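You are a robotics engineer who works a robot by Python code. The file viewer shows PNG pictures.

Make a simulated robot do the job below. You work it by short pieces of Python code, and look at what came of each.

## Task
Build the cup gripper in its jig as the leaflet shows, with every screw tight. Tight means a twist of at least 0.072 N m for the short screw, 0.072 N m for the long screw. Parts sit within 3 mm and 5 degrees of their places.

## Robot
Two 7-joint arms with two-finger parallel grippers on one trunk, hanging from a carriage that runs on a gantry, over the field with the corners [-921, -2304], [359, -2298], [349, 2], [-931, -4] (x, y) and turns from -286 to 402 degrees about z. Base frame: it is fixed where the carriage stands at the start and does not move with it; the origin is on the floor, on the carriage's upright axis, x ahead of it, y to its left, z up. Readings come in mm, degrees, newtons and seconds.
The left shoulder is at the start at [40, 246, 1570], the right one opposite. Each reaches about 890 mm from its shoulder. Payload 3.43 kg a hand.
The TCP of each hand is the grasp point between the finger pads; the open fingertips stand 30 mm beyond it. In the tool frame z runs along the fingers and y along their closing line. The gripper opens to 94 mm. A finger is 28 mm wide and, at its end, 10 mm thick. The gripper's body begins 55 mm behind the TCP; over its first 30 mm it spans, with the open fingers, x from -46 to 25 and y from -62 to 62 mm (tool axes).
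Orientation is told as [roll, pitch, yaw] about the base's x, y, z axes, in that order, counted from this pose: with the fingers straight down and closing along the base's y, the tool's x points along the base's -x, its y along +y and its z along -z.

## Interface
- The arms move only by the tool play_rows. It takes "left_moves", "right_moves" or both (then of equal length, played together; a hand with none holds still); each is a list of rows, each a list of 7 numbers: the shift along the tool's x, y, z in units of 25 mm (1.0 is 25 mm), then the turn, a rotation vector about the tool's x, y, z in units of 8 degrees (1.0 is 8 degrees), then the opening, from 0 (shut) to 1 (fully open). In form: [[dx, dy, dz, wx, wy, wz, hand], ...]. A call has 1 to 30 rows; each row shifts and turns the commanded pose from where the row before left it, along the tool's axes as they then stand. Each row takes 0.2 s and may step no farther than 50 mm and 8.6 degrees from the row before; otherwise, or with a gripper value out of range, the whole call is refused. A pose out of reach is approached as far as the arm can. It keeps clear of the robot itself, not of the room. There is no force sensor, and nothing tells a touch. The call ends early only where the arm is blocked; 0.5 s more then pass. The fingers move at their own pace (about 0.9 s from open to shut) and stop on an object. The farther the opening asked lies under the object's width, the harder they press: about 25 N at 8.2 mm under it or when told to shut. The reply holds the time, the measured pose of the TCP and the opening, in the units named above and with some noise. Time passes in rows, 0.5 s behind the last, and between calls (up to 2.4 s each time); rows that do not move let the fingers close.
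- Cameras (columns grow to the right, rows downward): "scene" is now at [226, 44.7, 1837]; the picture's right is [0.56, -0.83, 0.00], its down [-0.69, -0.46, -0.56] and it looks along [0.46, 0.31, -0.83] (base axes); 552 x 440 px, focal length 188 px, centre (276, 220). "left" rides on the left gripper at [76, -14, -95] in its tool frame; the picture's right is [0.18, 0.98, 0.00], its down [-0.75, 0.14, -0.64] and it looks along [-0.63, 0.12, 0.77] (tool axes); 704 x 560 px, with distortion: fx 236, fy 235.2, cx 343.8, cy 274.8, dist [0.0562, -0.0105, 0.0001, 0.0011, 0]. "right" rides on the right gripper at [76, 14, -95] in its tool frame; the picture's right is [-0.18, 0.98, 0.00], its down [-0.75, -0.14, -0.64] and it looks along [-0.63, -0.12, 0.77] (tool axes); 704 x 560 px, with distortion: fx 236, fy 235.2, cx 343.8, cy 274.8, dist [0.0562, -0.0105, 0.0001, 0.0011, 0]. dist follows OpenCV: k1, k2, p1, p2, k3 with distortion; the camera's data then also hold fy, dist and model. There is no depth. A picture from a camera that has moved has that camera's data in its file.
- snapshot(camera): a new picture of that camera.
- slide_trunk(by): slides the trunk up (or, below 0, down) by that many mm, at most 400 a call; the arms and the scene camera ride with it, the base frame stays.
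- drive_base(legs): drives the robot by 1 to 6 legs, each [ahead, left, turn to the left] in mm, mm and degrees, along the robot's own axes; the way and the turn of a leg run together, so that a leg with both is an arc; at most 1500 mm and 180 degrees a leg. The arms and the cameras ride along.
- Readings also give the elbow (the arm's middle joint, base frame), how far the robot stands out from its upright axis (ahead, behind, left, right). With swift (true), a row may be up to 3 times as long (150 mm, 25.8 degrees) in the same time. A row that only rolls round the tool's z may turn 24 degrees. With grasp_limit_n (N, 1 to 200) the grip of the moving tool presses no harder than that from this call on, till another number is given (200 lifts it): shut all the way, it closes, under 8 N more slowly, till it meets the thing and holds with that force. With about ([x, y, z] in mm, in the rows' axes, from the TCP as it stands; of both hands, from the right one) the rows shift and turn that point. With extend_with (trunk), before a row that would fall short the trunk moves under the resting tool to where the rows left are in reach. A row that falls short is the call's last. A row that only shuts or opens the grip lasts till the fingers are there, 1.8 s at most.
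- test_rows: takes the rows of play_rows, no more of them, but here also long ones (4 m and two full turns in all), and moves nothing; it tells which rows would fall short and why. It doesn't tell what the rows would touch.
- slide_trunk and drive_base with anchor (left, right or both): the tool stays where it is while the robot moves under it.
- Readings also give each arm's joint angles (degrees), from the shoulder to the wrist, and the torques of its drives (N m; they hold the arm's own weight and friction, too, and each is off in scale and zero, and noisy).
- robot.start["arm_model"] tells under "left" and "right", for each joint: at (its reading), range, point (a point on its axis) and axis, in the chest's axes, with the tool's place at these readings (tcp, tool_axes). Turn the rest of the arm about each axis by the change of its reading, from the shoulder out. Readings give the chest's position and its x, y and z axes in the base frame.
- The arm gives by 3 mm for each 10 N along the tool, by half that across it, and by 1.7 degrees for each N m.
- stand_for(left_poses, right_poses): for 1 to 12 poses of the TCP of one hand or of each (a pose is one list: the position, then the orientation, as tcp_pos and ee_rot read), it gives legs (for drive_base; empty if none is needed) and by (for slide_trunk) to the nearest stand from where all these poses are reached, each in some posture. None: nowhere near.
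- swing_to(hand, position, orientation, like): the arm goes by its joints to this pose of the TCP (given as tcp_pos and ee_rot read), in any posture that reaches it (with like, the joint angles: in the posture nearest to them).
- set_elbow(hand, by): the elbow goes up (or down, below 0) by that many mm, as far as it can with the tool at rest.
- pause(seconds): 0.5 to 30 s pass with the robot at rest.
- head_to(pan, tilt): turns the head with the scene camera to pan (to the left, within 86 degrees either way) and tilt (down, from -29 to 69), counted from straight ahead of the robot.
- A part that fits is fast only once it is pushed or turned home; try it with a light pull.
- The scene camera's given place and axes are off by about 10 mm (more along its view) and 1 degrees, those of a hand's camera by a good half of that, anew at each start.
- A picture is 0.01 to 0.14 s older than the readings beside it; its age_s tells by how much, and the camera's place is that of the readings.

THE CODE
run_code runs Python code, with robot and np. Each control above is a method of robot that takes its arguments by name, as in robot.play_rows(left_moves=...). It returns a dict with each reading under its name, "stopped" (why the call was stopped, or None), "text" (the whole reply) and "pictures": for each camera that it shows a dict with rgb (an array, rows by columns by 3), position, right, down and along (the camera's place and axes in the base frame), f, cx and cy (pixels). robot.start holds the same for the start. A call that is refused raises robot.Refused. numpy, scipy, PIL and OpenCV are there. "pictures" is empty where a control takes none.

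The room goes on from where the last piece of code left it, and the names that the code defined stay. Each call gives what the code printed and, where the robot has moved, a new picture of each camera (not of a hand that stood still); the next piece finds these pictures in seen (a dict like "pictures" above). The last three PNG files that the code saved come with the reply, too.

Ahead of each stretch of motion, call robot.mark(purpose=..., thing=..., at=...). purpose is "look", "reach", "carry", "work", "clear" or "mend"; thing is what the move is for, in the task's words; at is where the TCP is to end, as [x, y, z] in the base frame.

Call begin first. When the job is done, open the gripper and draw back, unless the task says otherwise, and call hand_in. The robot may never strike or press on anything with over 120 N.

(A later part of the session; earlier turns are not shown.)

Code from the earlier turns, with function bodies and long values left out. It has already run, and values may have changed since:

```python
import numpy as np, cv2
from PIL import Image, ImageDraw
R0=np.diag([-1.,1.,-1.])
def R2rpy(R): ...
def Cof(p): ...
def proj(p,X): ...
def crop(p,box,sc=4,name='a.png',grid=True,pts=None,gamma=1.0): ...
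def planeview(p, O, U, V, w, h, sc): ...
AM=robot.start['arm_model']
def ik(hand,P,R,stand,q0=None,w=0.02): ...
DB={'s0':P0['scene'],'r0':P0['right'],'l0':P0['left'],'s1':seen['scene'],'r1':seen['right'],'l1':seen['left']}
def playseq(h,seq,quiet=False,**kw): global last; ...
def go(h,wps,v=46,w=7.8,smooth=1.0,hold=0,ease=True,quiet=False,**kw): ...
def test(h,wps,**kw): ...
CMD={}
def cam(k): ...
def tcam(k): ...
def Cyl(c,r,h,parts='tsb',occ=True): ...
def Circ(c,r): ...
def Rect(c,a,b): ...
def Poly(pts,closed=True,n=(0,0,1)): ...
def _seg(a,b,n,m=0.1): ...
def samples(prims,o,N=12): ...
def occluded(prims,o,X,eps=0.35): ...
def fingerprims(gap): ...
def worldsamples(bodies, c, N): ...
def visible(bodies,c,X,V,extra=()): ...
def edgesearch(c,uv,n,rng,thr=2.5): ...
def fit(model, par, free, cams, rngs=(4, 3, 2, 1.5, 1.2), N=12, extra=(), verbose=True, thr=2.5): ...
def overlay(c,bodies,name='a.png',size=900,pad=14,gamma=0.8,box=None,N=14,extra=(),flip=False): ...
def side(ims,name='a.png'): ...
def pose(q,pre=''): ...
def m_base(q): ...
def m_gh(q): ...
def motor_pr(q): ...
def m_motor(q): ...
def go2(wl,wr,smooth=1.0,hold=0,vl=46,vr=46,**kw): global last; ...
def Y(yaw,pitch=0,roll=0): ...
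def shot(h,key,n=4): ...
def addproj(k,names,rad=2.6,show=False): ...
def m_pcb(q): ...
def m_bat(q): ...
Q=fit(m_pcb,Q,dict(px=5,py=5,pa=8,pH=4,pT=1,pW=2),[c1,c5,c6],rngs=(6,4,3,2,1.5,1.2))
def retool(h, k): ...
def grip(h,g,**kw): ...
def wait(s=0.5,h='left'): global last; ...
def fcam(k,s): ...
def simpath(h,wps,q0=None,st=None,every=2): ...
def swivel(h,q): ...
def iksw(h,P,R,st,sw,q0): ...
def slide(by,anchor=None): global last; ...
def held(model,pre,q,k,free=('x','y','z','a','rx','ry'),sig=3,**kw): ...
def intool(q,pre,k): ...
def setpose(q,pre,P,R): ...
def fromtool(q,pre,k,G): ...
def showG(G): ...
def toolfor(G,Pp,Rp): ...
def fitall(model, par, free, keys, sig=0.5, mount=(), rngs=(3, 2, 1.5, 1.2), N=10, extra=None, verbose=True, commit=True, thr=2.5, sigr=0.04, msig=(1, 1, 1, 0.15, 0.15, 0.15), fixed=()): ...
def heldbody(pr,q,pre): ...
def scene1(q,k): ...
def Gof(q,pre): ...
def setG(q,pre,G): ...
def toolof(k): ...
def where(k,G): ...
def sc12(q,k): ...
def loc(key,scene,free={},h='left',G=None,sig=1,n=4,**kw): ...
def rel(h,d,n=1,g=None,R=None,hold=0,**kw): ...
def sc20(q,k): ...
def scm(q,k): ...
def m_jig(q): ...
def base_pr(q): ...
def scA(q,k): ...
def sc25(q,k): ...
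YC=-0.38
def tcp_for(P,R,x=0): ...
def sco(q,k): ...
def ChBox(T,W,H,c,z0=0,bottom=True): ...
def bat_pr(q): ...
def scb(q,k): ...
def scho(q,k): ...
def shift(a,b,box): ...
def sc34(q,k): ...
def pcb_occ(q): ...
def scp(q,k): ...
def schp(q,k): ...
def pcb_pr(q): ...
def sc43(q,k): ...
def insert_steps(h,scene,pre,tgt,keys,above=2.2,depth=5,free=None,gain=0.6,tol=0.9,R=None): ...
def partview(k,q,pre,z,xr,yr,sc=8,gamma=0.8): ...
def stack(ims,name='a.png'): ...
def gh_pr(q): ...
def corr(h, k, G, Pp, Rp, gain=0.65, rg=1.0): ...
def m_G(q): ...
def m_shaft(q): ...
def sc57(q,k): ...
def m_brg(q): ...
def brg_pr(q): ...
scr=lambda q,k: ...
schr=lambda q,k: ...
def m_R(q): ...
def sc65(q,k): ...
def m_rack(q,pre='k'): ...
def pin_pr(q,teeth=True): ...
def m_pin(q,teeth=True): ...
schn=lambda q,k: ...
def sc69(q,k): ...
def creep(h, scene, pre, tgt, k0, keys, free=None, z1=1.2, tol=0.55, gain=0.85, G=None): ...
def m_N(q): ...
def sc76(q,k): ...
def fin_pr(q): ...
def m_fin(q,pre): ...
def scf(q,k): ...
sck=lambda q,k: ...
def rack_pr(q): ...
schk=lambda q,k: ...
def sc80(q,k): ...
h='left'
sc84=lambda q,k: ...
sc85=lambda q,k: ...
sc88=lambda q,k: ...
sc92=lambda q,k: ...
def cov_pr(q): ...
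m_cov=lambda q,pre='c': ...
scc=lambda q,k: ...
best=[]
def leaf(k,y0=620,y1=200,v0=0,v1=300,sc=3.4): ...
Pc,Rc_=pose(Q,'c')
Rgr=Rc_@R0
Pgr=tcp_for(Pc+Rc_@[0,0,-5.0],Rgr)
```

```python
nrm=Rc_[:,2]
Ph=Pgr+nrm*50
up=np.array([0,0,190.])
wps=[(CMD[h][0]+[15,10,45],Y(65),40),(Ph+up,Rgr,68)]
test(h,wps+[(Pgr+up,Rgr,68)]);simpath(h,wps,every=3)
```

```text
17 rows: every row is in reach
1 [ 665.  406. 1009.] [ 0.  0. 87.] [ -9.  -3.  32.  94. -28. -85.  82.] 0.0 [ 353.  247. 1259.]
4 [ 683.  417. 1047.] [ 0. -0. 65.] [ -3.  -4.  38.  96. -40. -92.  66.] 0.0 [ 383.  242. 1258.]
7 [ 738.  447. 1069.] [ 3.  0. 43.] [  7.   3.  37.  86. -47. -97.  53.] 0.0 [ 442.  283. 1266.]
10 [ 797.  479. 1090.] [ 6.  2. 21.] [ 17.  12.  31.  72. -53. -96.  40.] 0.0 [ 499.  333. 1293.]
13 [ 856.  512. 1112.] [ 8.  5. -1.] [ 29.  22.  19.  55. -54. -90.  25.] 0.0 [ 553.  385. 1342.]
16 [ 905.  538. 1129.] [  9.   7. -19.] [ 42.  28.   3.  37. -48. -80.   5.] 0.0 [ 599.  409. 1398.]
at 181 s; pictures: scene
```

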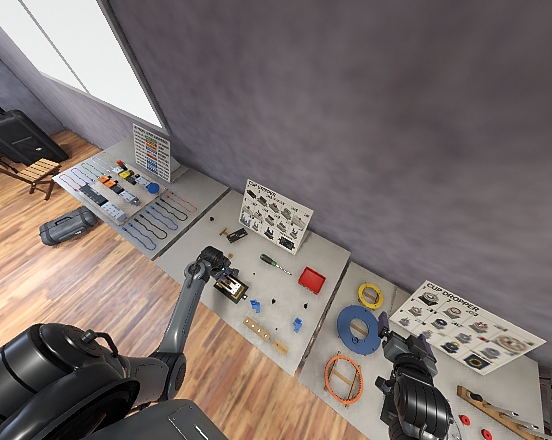

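```python
robot.mark(purpose='reach',thing='cover plate',at=[float(x) for x in Pgr])
go(h,wps)
slide(-190)
shot(h,'l93')
q=fitall(scc,Q,dict(cx=1,cy=1,cz=.5,ca=.3,crx=.3,cry=.3),['l93'],sig=0.6)
print('cmd-tool',CMD[h][0]-toolof('l93')[0])
showG(intool(q,'c','l93'))
overlay(cam('l93'),m_cov(q),'a.png',size=900,gamma=0.5)
```

```text
left t=185.7 stop=None P=[ 904.6  540.6 1128.5] rpy=[8.5, 7.0, -19.4] gap=68.6 dP=[-0.77  2.24 -0.64] dR=[-0.22  0.06  0.11]
   q=[43.5, 29.3, 0.9, 34.8, -49.6, -77.9, 7.3] tq=[17.78, 11.42, 2.33, 9.42, 0.21, -0.12, 0.03] chestz=1599.1
left t=188.7 stop=None P=[904.  539.1 940.4] rpy=[8.5, 7.0, -19.4] gap=68.6 dP=[-1.37  0.74  1.26] dR=[-0.22  0.06  0.11]
   q=[43.3, 29.3, 1.1, 35.0, -49.5, -78.0, 7.1] tq=[17.75, 11.04, 2.25, 8.94, 0.28, -0.08, 0.0] chestz=1409.2
right t=188.7 stop=None P=[ 780.3 -233.6 1074.9] rpy=[0.0, -49.7, -0.2] gap=94.1 dP=[0.3  1.4  0.12] dR=[ 0.   0.3 -0.2]
   q=[-16.6, 23.2, -13.6, 133.4, 8.8, -64.9, 18.7] tq=[4.97, 5.32, 2.49, 6.74, 0.39, 0.62, -0.1] chestz=1409.2
[-562.0, 219.0] [336.2, 0.1, 1409.2] []
cx=899.74(0.52) cy=551.68(0.52) cz=863.35(0.40) ca=-19.66(0.08) crx=10.38(0.24) cry=3.27(0.20)
   l93 [0.23 0.16 0.28 0.   0.01 0.  ] n 224 med 0.19
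cmd-tool [ 1.23 -0.92 -0.98]
in tool [-1.1  -1.16 77.87] [ 0.3  -0.41  0.07]
at 189 s; pictures: scene, right, left, a.png
```

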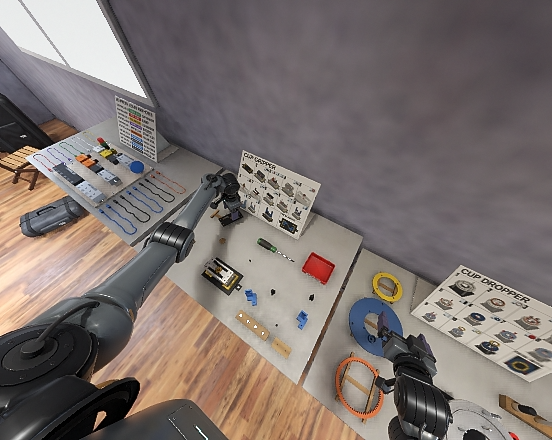

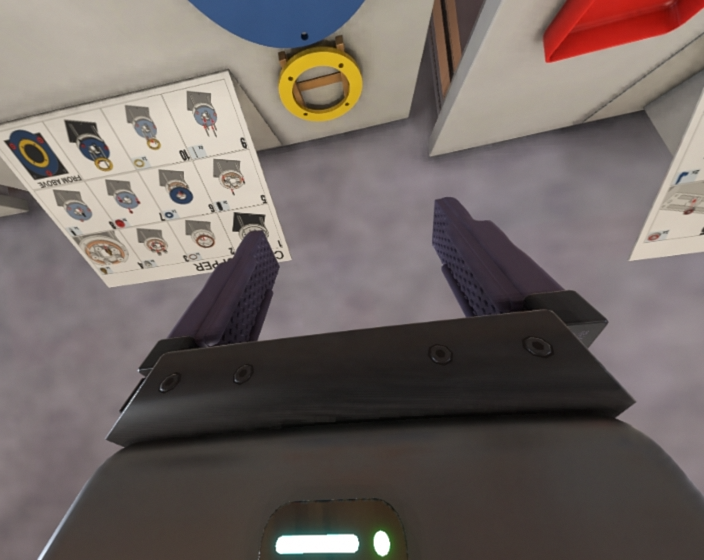

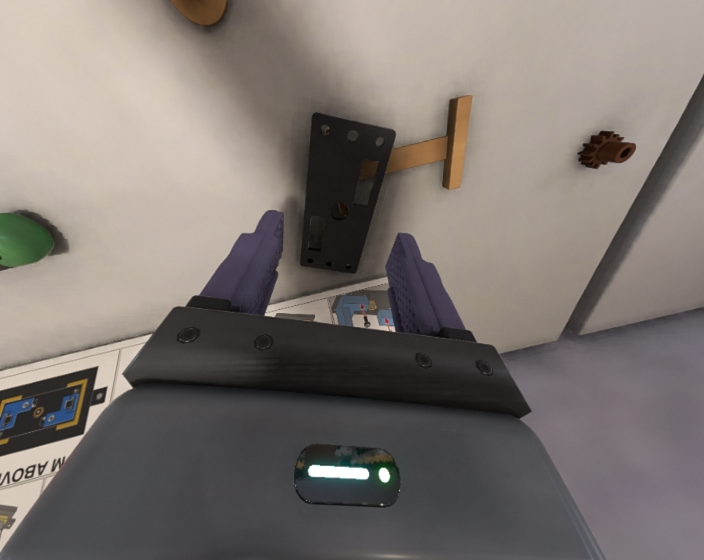

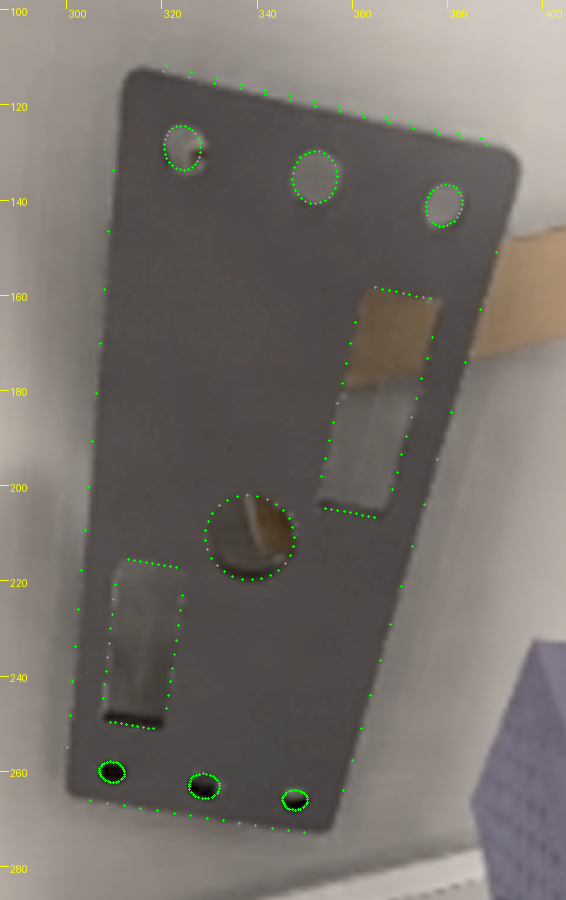

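```python
Q.update({k_:q[k_] for k_ in 'cx cy cz ca crx cry'.split()})
Pt,Rt=toolof('l93');G=intool(q,'c','l93')
d=Rt@(G[0]-[0,YC,27.0])
go(h,[(CMD[h][0]+d,None,64,22)],hold=2)
q=loc('l94',scc,dict(cx=.1,cy=.1,cz=.1,ca=.1,crx=.2,cry=.2,cT=.3))
showG(intool(q,'c','l94'))
overlay(cam('l94'),m_cov(q),'a.png',size=900,gamma=0.5,pad=40)
```

```text
left t=189.9 stop=None P=[903.5 546.6 889. ] rpy=[8.4, 7.0, -19.4] gap=64.6 dP=[0.66 0.29 0.06] dR=[-0.31  0.1   0.12]
   q=[47.1, 28.1, -6.2, 21.1, -34.0, -67.2, -5.4] tq=[17.57, 11.35, 1.76, 8.88, 0.16, -0.27, 0.06] chestz=1409.2
cx=899.74(0.10) cy=551.68(0.10) cz=863.35(0.10) ca=-19.70(0.06) crx=10.56(0.16) cry=3.28(0.13) cT=4.56(0.28)
   l94 [-0.33 -0.53  0.06 -0.01 -0.    0.01] n 217 med 0.22
tool [902.38 546.42 888.6 ] cmd-tool [ 0.46 -0.11  0.34] rot [ 0.28 -0.07 -0.03]
in tool [ 1.14  0.28 25.9 ] [ 0.42 -0.35  0.05]
at 190 s; pictures: scene, left, a.png
```

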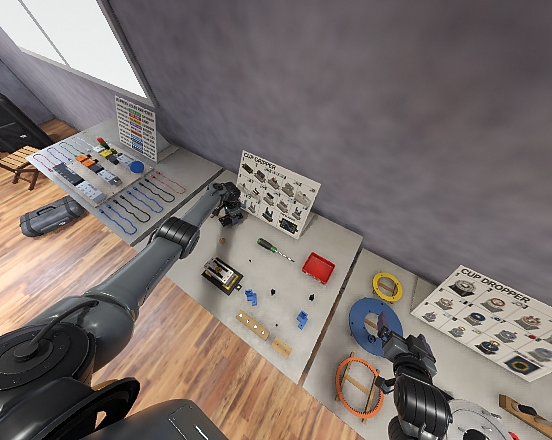

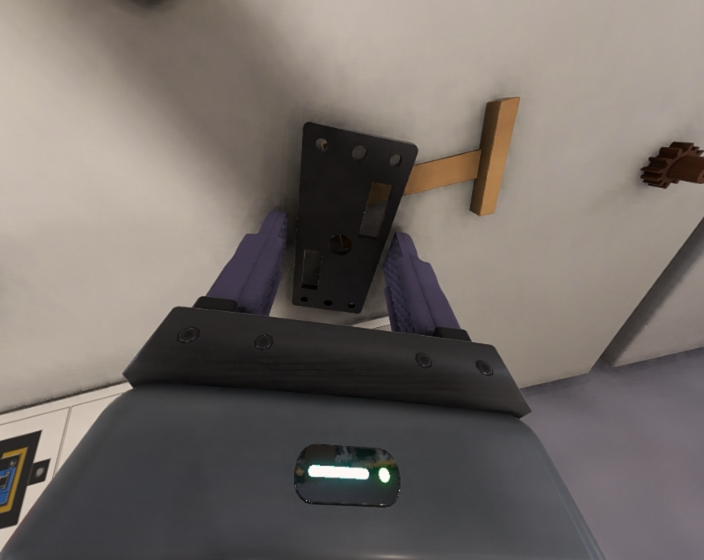

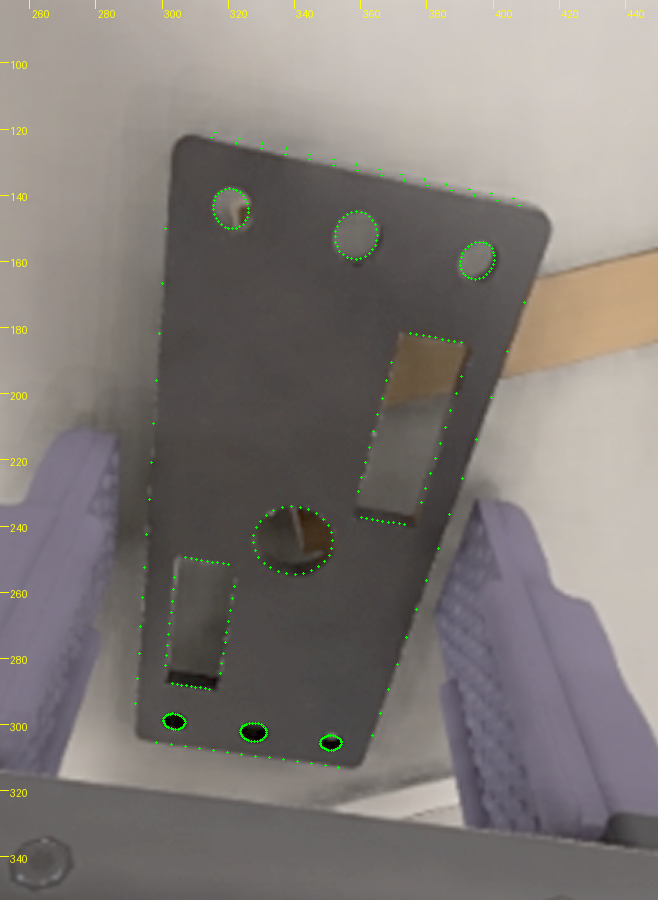

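```python
Pt,Rt=toolof('l94')
rel(h,Rt@np.array([0.3,0.3,-0.7]),1,g=63,quiet=True)
grip(h,40,quiet=True);wait(0.5)
robot.mark(purpose='carry',thing='cover plate',at=[647.6,381.9,960])
go(h,[(CMD[h][0]+nrm*15,None,40,15),(CMD[h][0]+nrm*15+[-8,-3,40],None,40,30)],hold=1)
setG(Q,'hc',(np.array([0.8,-0.4,26.6]),R0))
schc=lambda q,k:[heldbody(cov_pr(q),q,'hc')]
q=loc('l95',schc,dict(hcx=2,hcy=1,hcz=2,hca=1,hcrx=1,hcry=2))
overlay(cam('l95'),schc(q,'l95'),'a.png',size=900,gamma=0.5,pad=40)
```

```text
left t=192.0 stop=None P=[903.3 547.6 889.4] rpy=[8.4, 7.0, -19.4] gap=53.1 dP=[ 0.59  1.04 -0.3 ] dR=[-0.31  0.1   0.12]
   q=[46.9, 28.2, -6.1, 21.5, -34.4, -67.3, -5.1] tq=[17.93, 10.88, 1.9, 8.58, 0.26, -0.22, 0.03] chestz=1409.2
left t=193.4 stop=None P=[896.  541.7 946.7] rpy=[8.7, 6.8, -19.4] gap=53.1 dP=[0.34 0.89 2.28] dR=[-0.1  -0.19  0.08]
   q=[41.1, 29.8, 3.9, 38.9, -54.6, -79.8, 11.0] tq=[17.03, 11.96, 2.51, 9.15, 0.17, -0.25, 0.0] chestz=1409.2
hcx=-0.13(0.07) hcy=-0.43(0.04) hcz=-26.45(0.17) hca=-0.06(0.05) hcrx=0.08(0.26) hcry=-0.65(0.14)
   l95 [ 0.  0.  0. -0. -0. -0.] n 215 med 0.20
tool [894.74 542.16 945.7 ] cmd-tool [ 0.92 -1.34 -1.28] rot [0.1  0.14 0.01]
at 193 s; pictures: scene, left, a.png
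```

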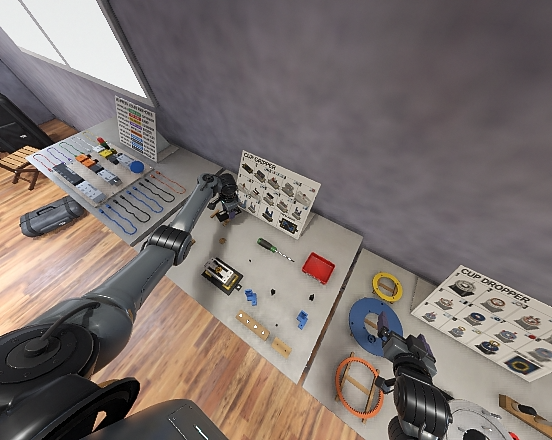

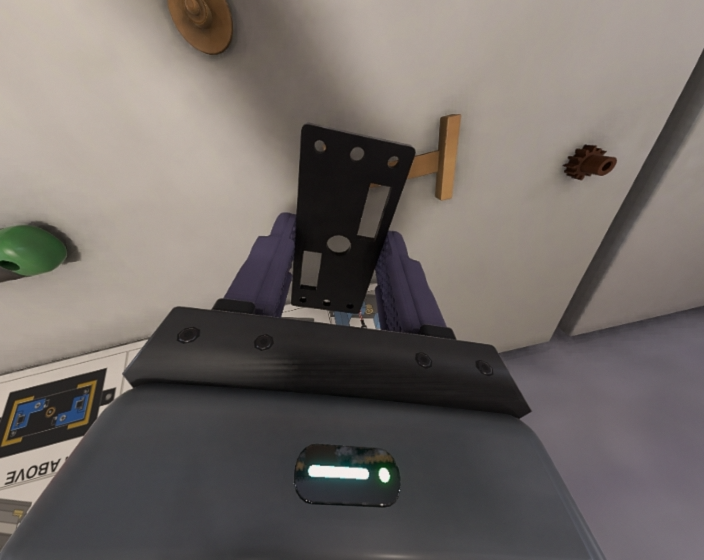

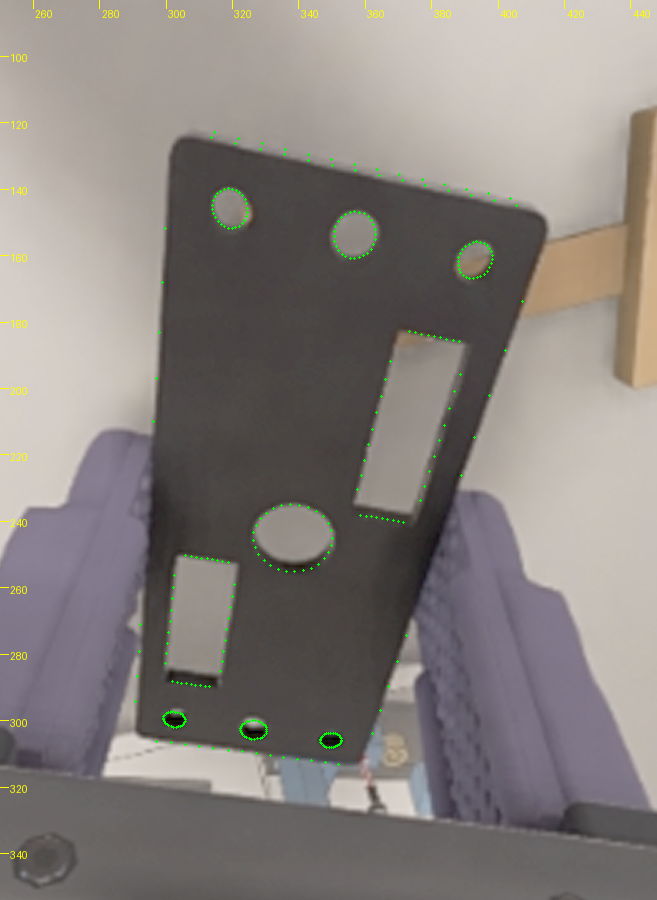

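```python
Q.update({k_:q[k_] for k_ in q if k_.startswith('hc')})
slide(190)
Pg,Rg=pose(Q,'G')
tgt=Pg+Rg@[0,0,Q['gH']+Q['cT']];tgt[:2]=(tgt[:2]+[Q['Nx'],Q['Ny']])/2
Pt,Rt=toolfor(Gof(Q,'hc'),tgt,Rg);print(tgt,Pt,R2rpy(Rt))
wps=[(Pt+[12,8,75],Y(-80),40),(Pt+[0.5,-0.8,30],Rt,40,22)]
r=test(h,wps+[(Pt,Rt,40)])
if 'every row' in r['text']:
    go(h,wps,hold=3)
    sc96=lambda q,k:m_jig(q)+m_G(q)+m_N(q)+m_rack(q,'K')+m_rack(q,'K2')+[heldbody(cov_pr(q),q,'hc')]
    q=loc('l96',sc96,{'hcx':.1,'hcy':.1},G='hc')
    overlay(cam('l96'),sc96(q,'l96'),'a.png',size=1000,box=(260,20,470,320),gamma=0.6)
```

```text
left t=196.2 stop=None P=[ 894.4  542.8 1133.9] rpy=[8.7, 6.8, -19.4] gap=53.1 dP=[-1.26  1.99 -0.52] dR=[-0.1  -0.19  0.08]
   q=[41.3, 29.9, 3.8, 38.9, -55.6, -79.9, 11.8] tq=[17.54, 11.93, 2.71, 9.03, 0.15, -0.39, 0.03] chestz=1596.7
right t=196.2 stop=None P=[ 779.6 -233.8 1264.1] rpy=[-0.1, -49.7, -0.2] gap=94.1 dP=[-0.4   1.2  -0.68] dR=[-0.06  0.3  -0.28]
   q=[-16.7, 23.1, -13.2, 133.8, 8.3, -65.3, 18.9] tq=[5.97, 4.11, 2.72, 7.07, 0.3, 0.5, -0.1] chestz=1596.7
[-752.0, 29.0] [336.9, -0.7, 1596.7] []
[647.57 381.9  932.93] [648.04 381.46 959.37] [ -0.08   0.65 -89.82]
12 rows: every row is in reach
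left t=199.1 stop=None P=[647.2 381.3 988.7] rpy=[0.3, 0.7, -89.9] gap=53.1 dP=[-1.34  0.64 -0.67] dR=[ 0.05 -0.38 -0.09]
   q=[-12.6, 10.6, 21.3, 90.1, -59.0, -74.0, -51.0] tq=[5.03, 7.39, 2.43, 9.71, -0.12, -0.13, 0.06] chestz=1599.5
hcx=0.03(0.03) hcy=-0.42(0.04)
   l96 [ 0.38  0.61  0.61  0.01 -0.    0.02] n 264 med 0.23
tool [647.38 381.96 989.46] cmd-tool [ 1.16 -1.3  -0.09] rot [0.01 0.24 0.07]
l96 part at [647.03 382.22 963.02] a -89.95 rx -0.01 ry -0.24
at 199 s; pictures: scene, right, left, a.png
```

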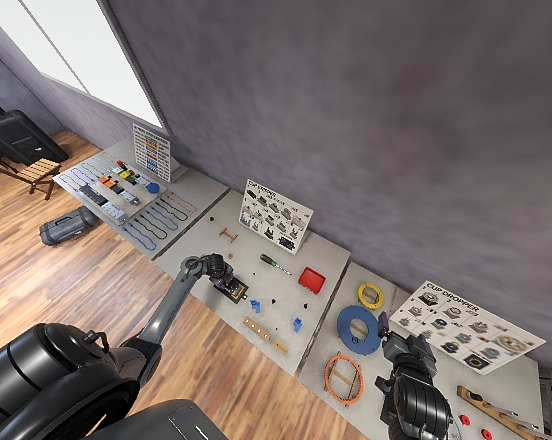

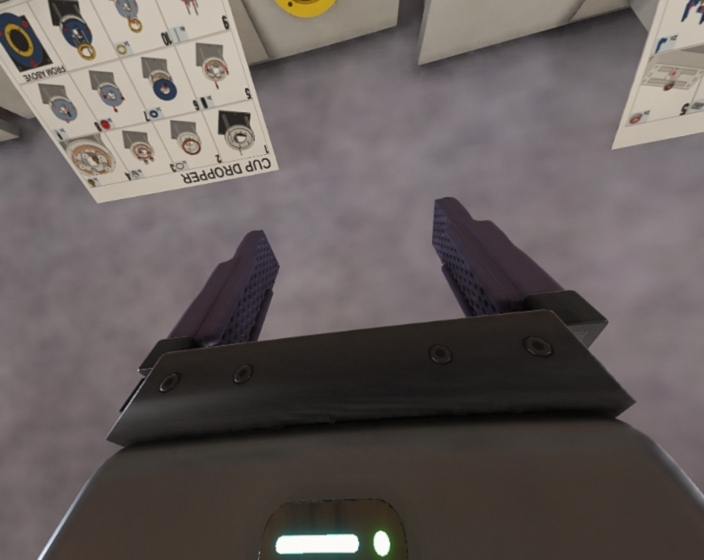

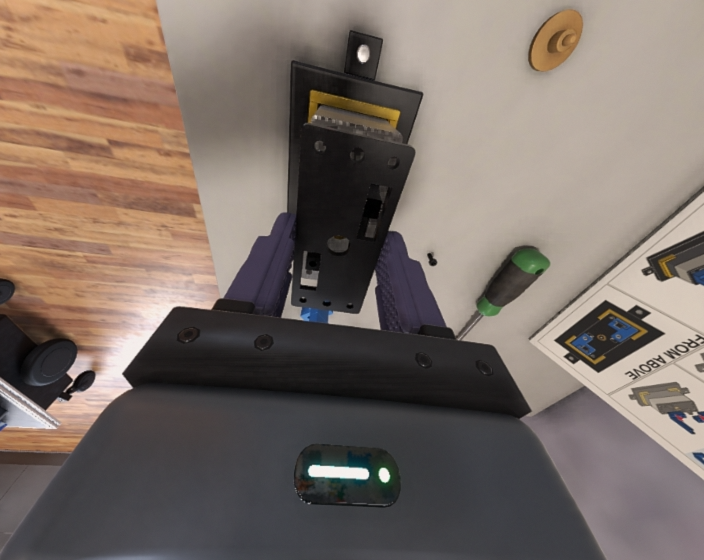

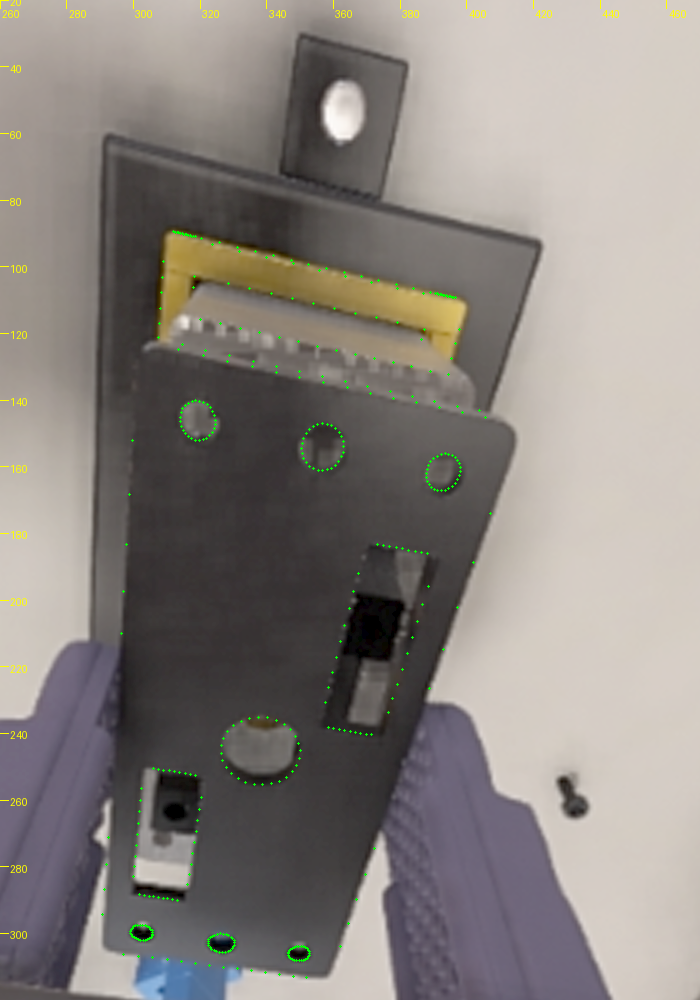

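```python
P0,Rc,g=CMD[h]
seq=[(P0+[0.35,-0.25,dz],Rc,g) for dz in (-1.5,-4,-7,-11,-14.5)]
playseq(h,seq+[seq[-1]]*3)
q=loc('l97',sc96,{'hcx':.1,'hcy':.1,'hcz':.2,'hcry':.5},G='hc')
overlay(cam('l97'),sc96(q,'l97'),'a.png',size=1000,box=(260,60,470,320),gamma=0.6)
```

```text
left t=200.8 stop=None P=[647.6 381.8 974.3] rpy=[0.2, 0.7, -89.8] gap=53.1 dP=[-1.29  1.39 -0.57] dR=[ 0.05 -0.28  0.01]
   q=[-12.9, 13.1, 17.7, 87.6, -54.3, -70.8, -51.9] tq=[4.55, 8.01, 2.81, 9.51, -0.1, -0.07, 0.05] chestz=1599.5
hcx=-0.05(0.05) hcy=-0.40(0.04) hcz=-26.16(0.12) hcry=-0.44(0.12)
   l97 [ 0.67  0.02  0.71  0.01 -0.    0.02] n 396 med 0.19
tool [648.37 382.05 975.33] cmd-tool [ 0.52 -1.64 -0.46] rot [-0.07  0.26  0.03]
l97 part at [648.04 382.43 949.17] a -89.91 rx 0.28 ry -0.26
at 201 s; pictures: scene, left, a.png
```

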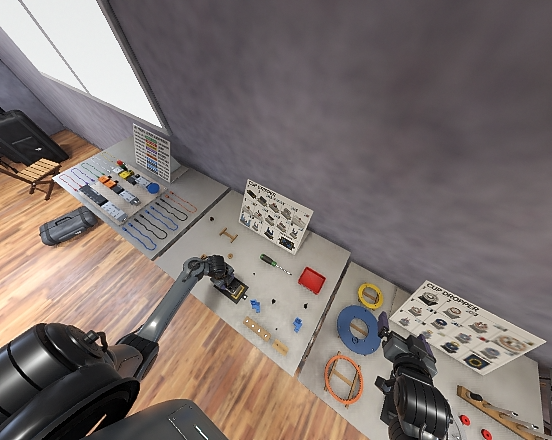

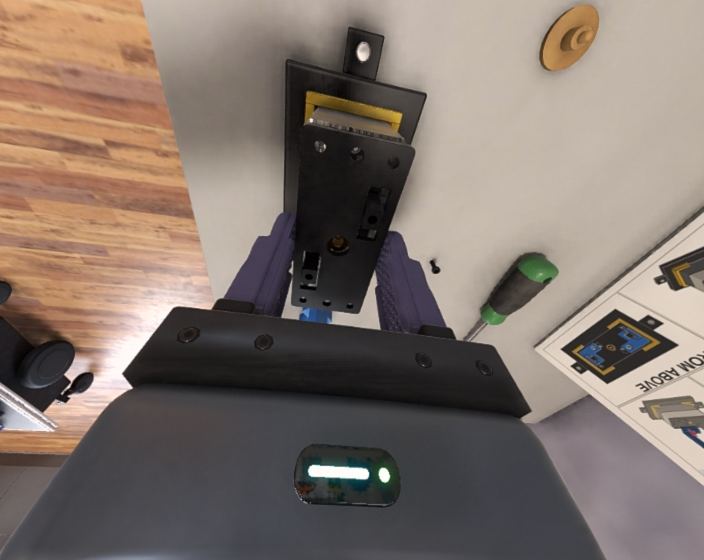

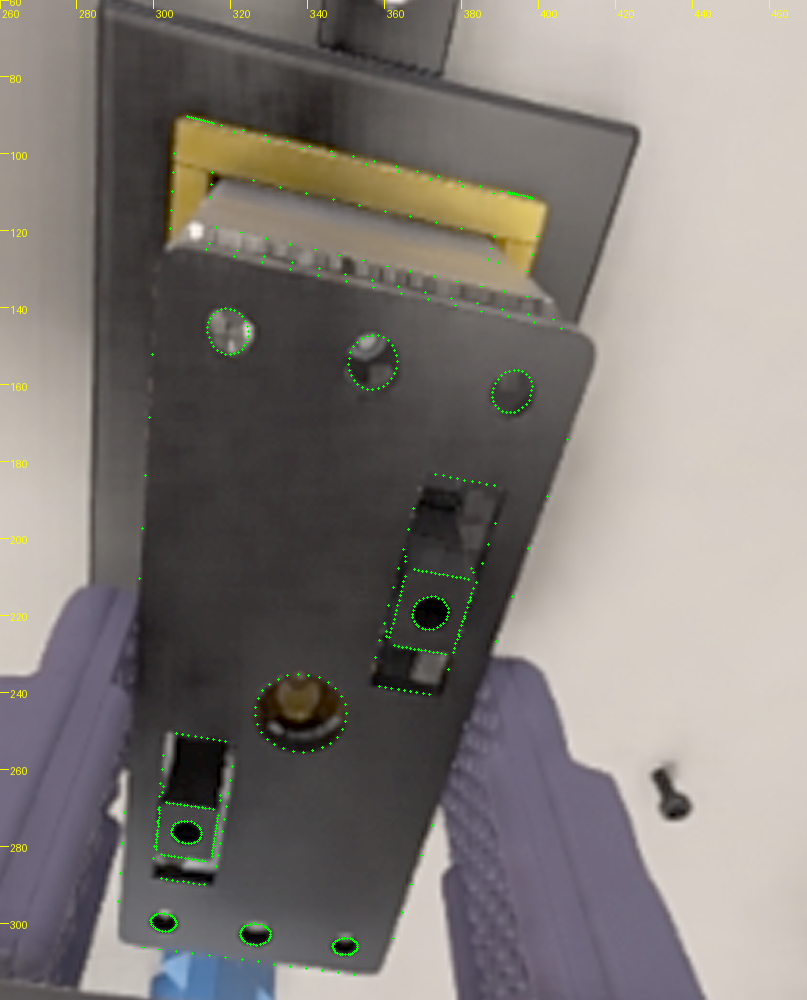

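```python
P0,Rc,g=CMD[h]
seq=[(P0+[-0.25,-0.45,dz],Rc,g) for dz in (-0.5,-2,-4.2,-6.8)]
playseq(h,seq+[seq[-1]]*3)
q=loc('l98',sc96,{'hcx':.1,'hcy':.1,'hcz':.2,'hcry':.5},G='hc')
overlay(cam('l98'),sc96(q,'l98'),'a.png',size=1000,box=(260,60,470,320),gamma=0.6)
```

```text
left t=202.3 stop=None P=[647.5 381.4 967.7] rpy=[0.2, 0.7, -89.8] gap=53.1 dP=[-1.14  1.44 -0.37] dR=[ 0.05 -0.28  0.01]
   q=[-13.0, 14.0, 16.1, 86.5, -52.4, -69.5, -52.4] tq=[4.37, 8.3, 2.73, 9.49, -0.02, -0.08, 0.04] chestz=1599.5
hcx=-0.05(0.05) hcy=-0.44(0.04) hcz=-26.17(0.12) hcry=-0.45(0.12)
   l98 [0.58 0.22 0.66 0.02 0.   0.03] n 435 med 0.20
tool [648.26 381.48 968.5 ] cmd-tool [ 0.39 -1.52 -0.43] rot [-0.06  0.27  0.04]
l98 part at [647.9  381.86 942.33] a -89.92 rx 0.27 ry -0.27
at 202 s; pictures: scene, left, a.png
```

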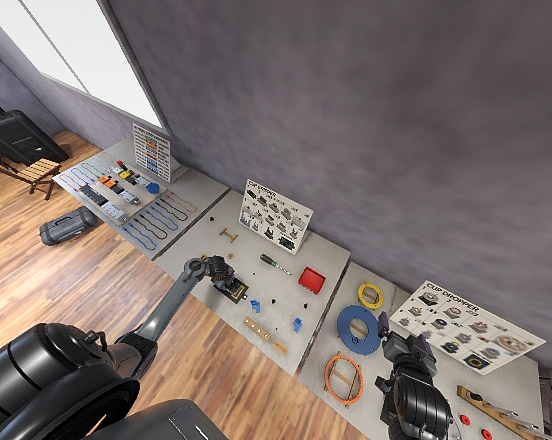

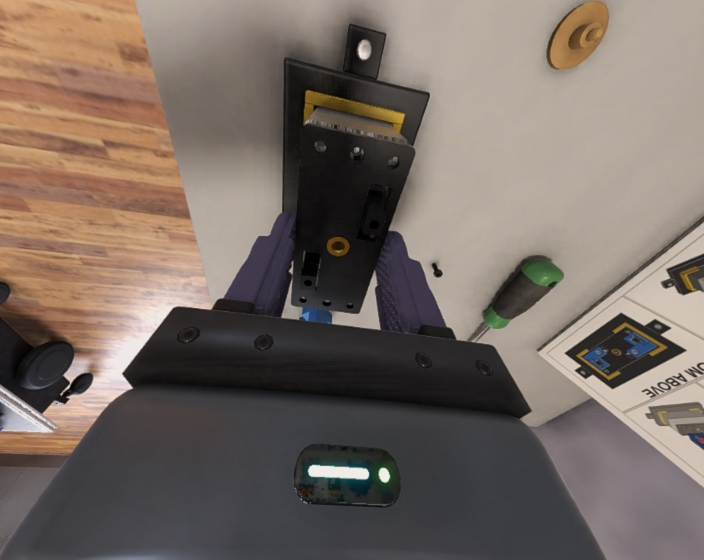

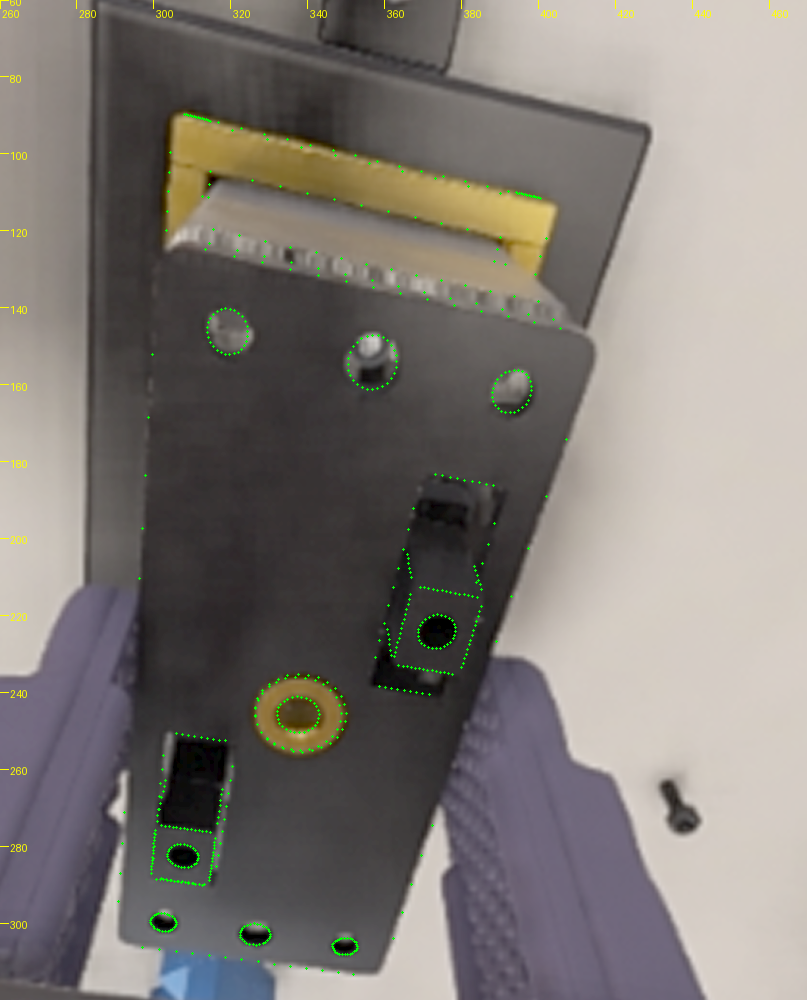

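```python
P0,Rc,g=CMD[h]
seq=[(P0+[-0.15,0.05,dz],Rc,g) for dz in (-2,-4.5,-7,-9.4)]
playseq(h,seq+[seq[-1]]*2)
q=loc('l99',sc96,{'hcx':.1,'hcy':.1,'hcz':.3,'hcry':.5},G='hc')
overlay(cam('l99'),sc96(q,'l99'),'a.png',size=1000,box=(260,60,470,320),gamma=0.6)
```

```text
left t=203.6 stop=None P=[648.3 382.5 960.4] rpy=[0.0, 0.6, -89.9] gap=53.1 dP=[-0.19  2.49  1.73] dR=[-0.05 -0.08 -0.08]
   q=[-12.7, 14.8, 14.9, 85.0, -50.8, -68.2, -52.9] tq=[4.12, 8.37, 2.78, 8.57, 0.25, 0.11, 0.05] chestz=1599.6
hcx=-0.04(0.05) hcy=-0.45(0.04) hcz=-26.18(0.14) hcry=-0.50(0.13)
   l99 [ 0.24  0.35  0.24  0.05 -0.    0.05] n 436 med 0.23
tool [648.21 382.26 961.51] cmd-tool [ 0.28 -2.25 -2.84] rot [-0.01  0.1  -0.01]
l99 part at [647.76 382.6  935.34] a -89.87 rx 0.17 ry -0.10
at 204 s; pictures: scene, left, a.png
```

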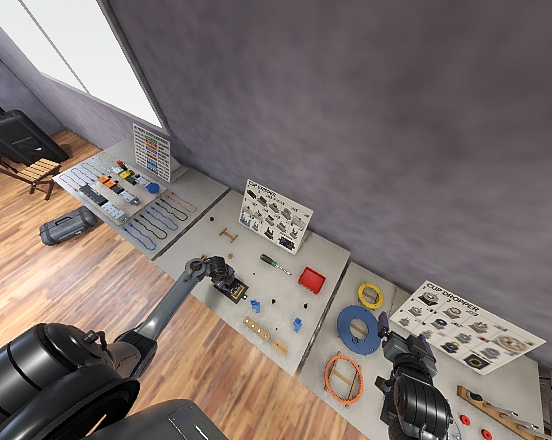

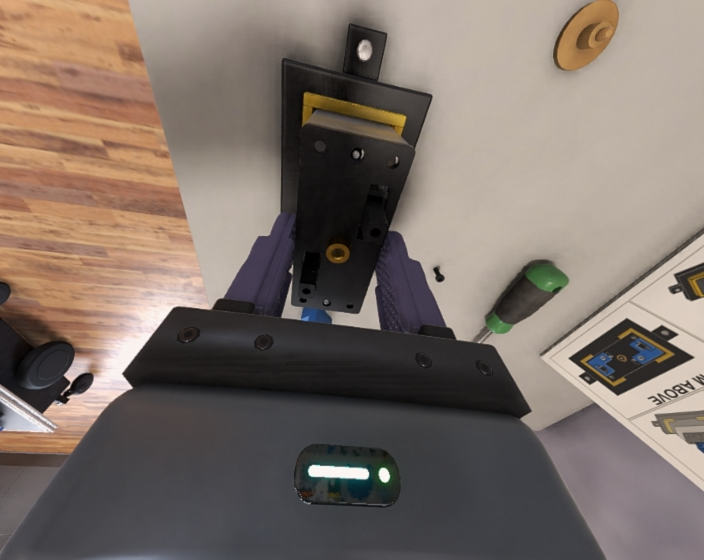

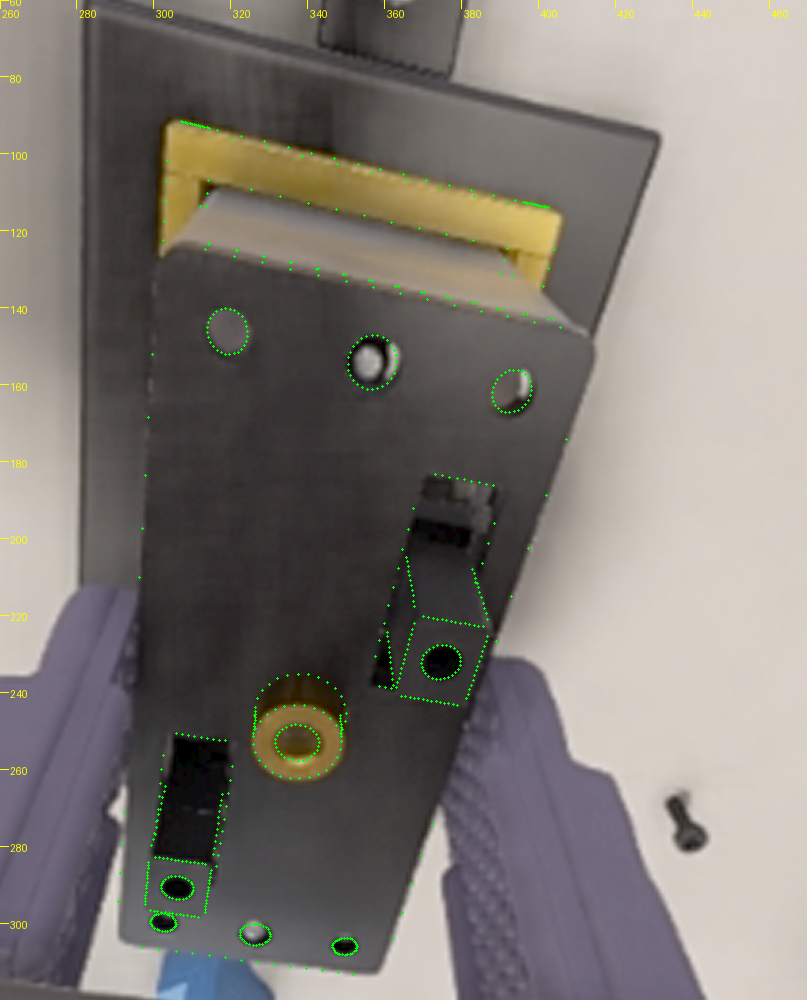

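```python
robot.mark(purpose='clear',thing='cover plate',at=[648,381,1005])
P0,Rc,g=CMD[h]
playseq(h,[(P0+[0,0,1.5],Rc,62)]*4,quiet=True)
rel(h,(0,0,36),2,hold=1)
shot(h,'l100')
Q.update(Cx=647.6,Cy=381.9,Cz=932.9,Ca=-89.88,Crx=0,Cry=0)
scC=lambda q,k:m_jig(q)+m_G(q)+m_N(q)+m_rack(q,'K')+m_rack(q,'K2')+m_cov(q,'C')
q=fitall(scC,Q,dict(Cx=1,Cy=1,Cz=2,Ca=1,Crx=1,Cry=1),['l100'],sig=0.7)
overlay(cam('l100'),scC(q,'l100'),'a.png',size=1000,box=(270,70,440,290),gamma=0.6)
```

```text
left t=205.3 stop=None P=[648.3 381.1 996.8] rpy=[0.1, 0.6, -89.9] gap=61.8 dP=[-0.19  1.09  0.63] dR=[-0.05 -0.18 -0.08]
   q=[-11.9, 9.6, 23.1, 90.9, -62.3, -75.5, -49.4] tq=[5.0, 8.44, 1.93, 9.13, -0.01, -0.16, 0.03] chestz=1599.5
Cx=647.83(0.06) Cy=382.47(0.09) Cz=934.05(0.30) Ca=-89.71(0.07) Crx=-0.38(0.22) Cry=-0.30(0.38)
   l100 [ 0.57  0.17  0.66  0.04 -0.03  0.01] n 467 med 0.25
at 205 s; pictures: scene, left, a.png
```

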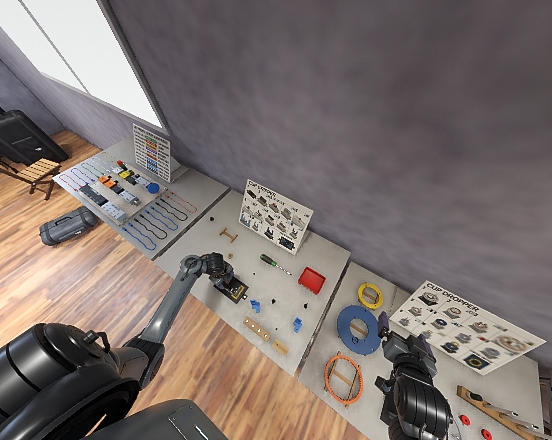

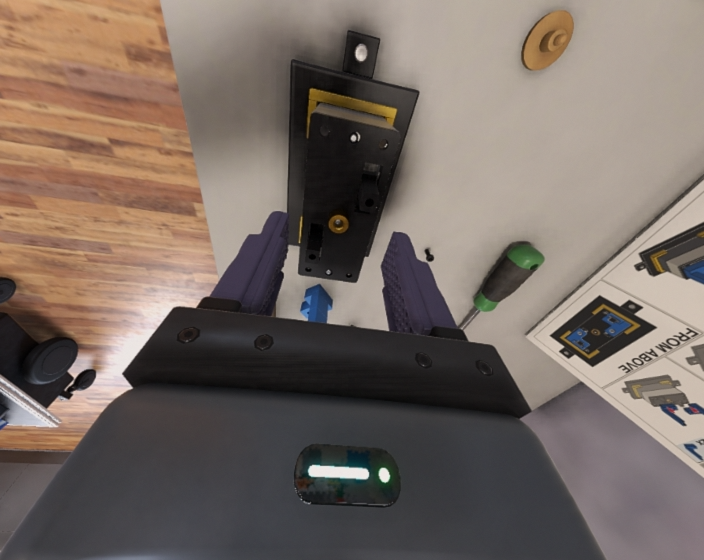

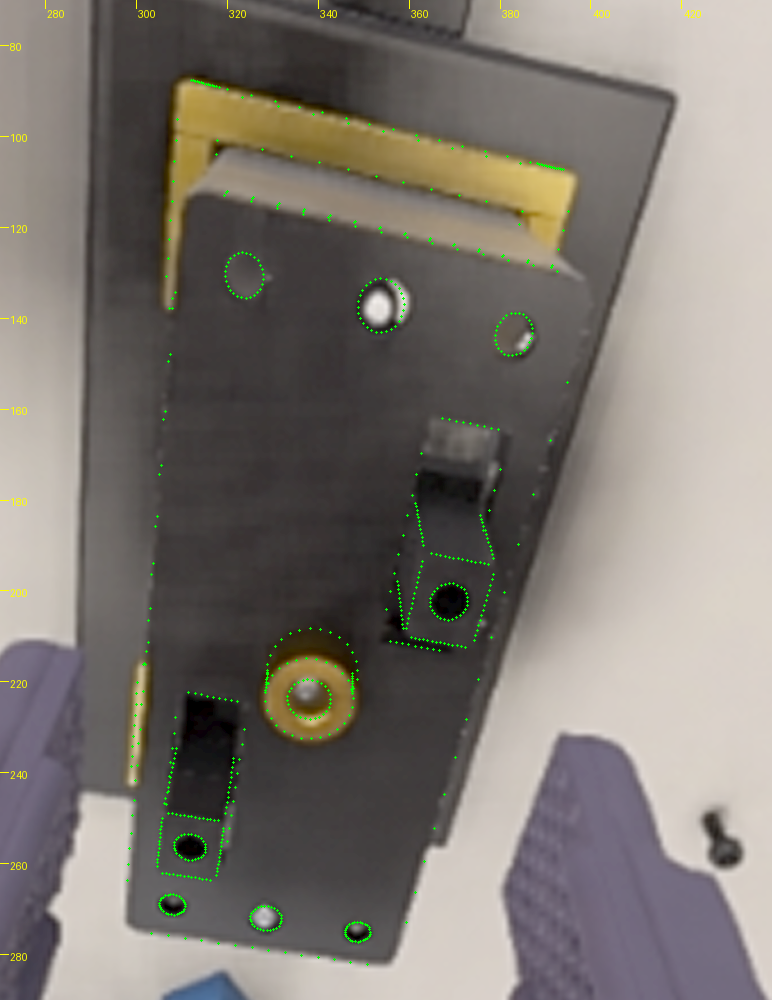

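```python
Q.update(Cx=647.75,Cy=382.2,Cz=933.3,Ca=-89.8)
def seenin(X,maxd=450,rows=305):
    out=[]
    for k,p in DB.items():
        if 'cam' not in p: continue
        c=cam(k);uv=proj(c,X)[0];cz=(np.array(X)-c['position'])@Cof(c);d=np.linalg.norm(cz)
        if 8<uv[0]<696 and 8<uv[1]<rows and cz[2]>0 and cz[0]**2+cz[1]**2<3.5*cz[2]**2 and d<maxd: out.append((k,uv.round().astype(int).tolist(),int(d)))
    return out
for y in(100,202): print(y,seenin([569,y,890],500))
side([crop(DB['l85'],(0,0,170,150),5,None),crop(DB['l87'],(50,0,220,150),5,None)],'a.png')
```

```text
100 [('r0', [382, 258], 426), ('l1', [148, 114], 377), ('l85', [63, 59], 233), ('l87', [113, 70], 257)]
202 [('r0', [442, 249], 442), ('l1', [248, 138], 334)]
at 205 s; pictures: a.png
```

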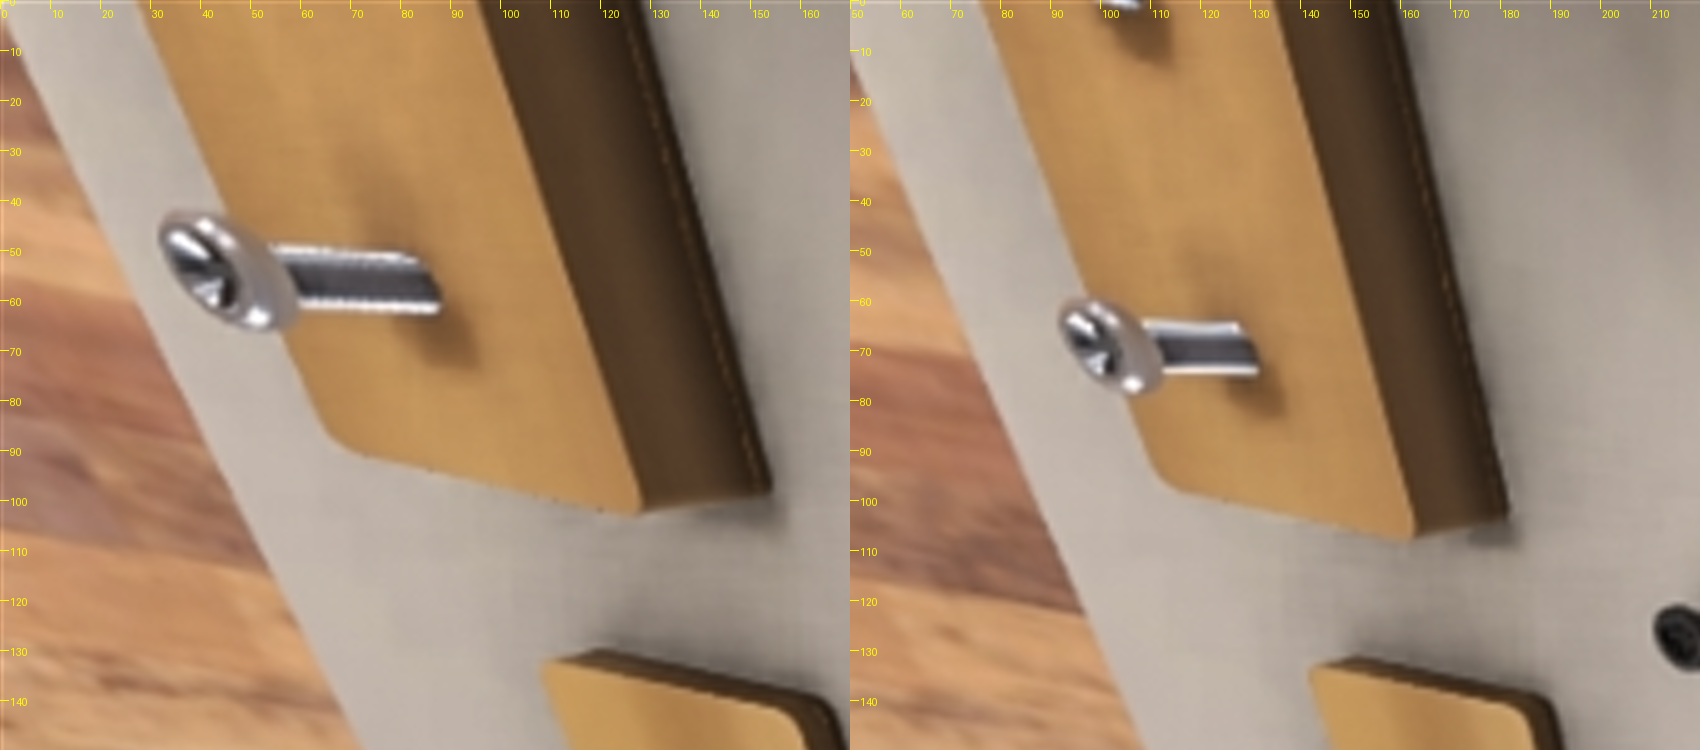

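```python
side([crop(DB['l1'],(120,90,280,170),5,None),crop(DB['r0'],(360,225,470,285),7,None)],'a.png')
```

```text
at 205 s; pictures: a.png
```

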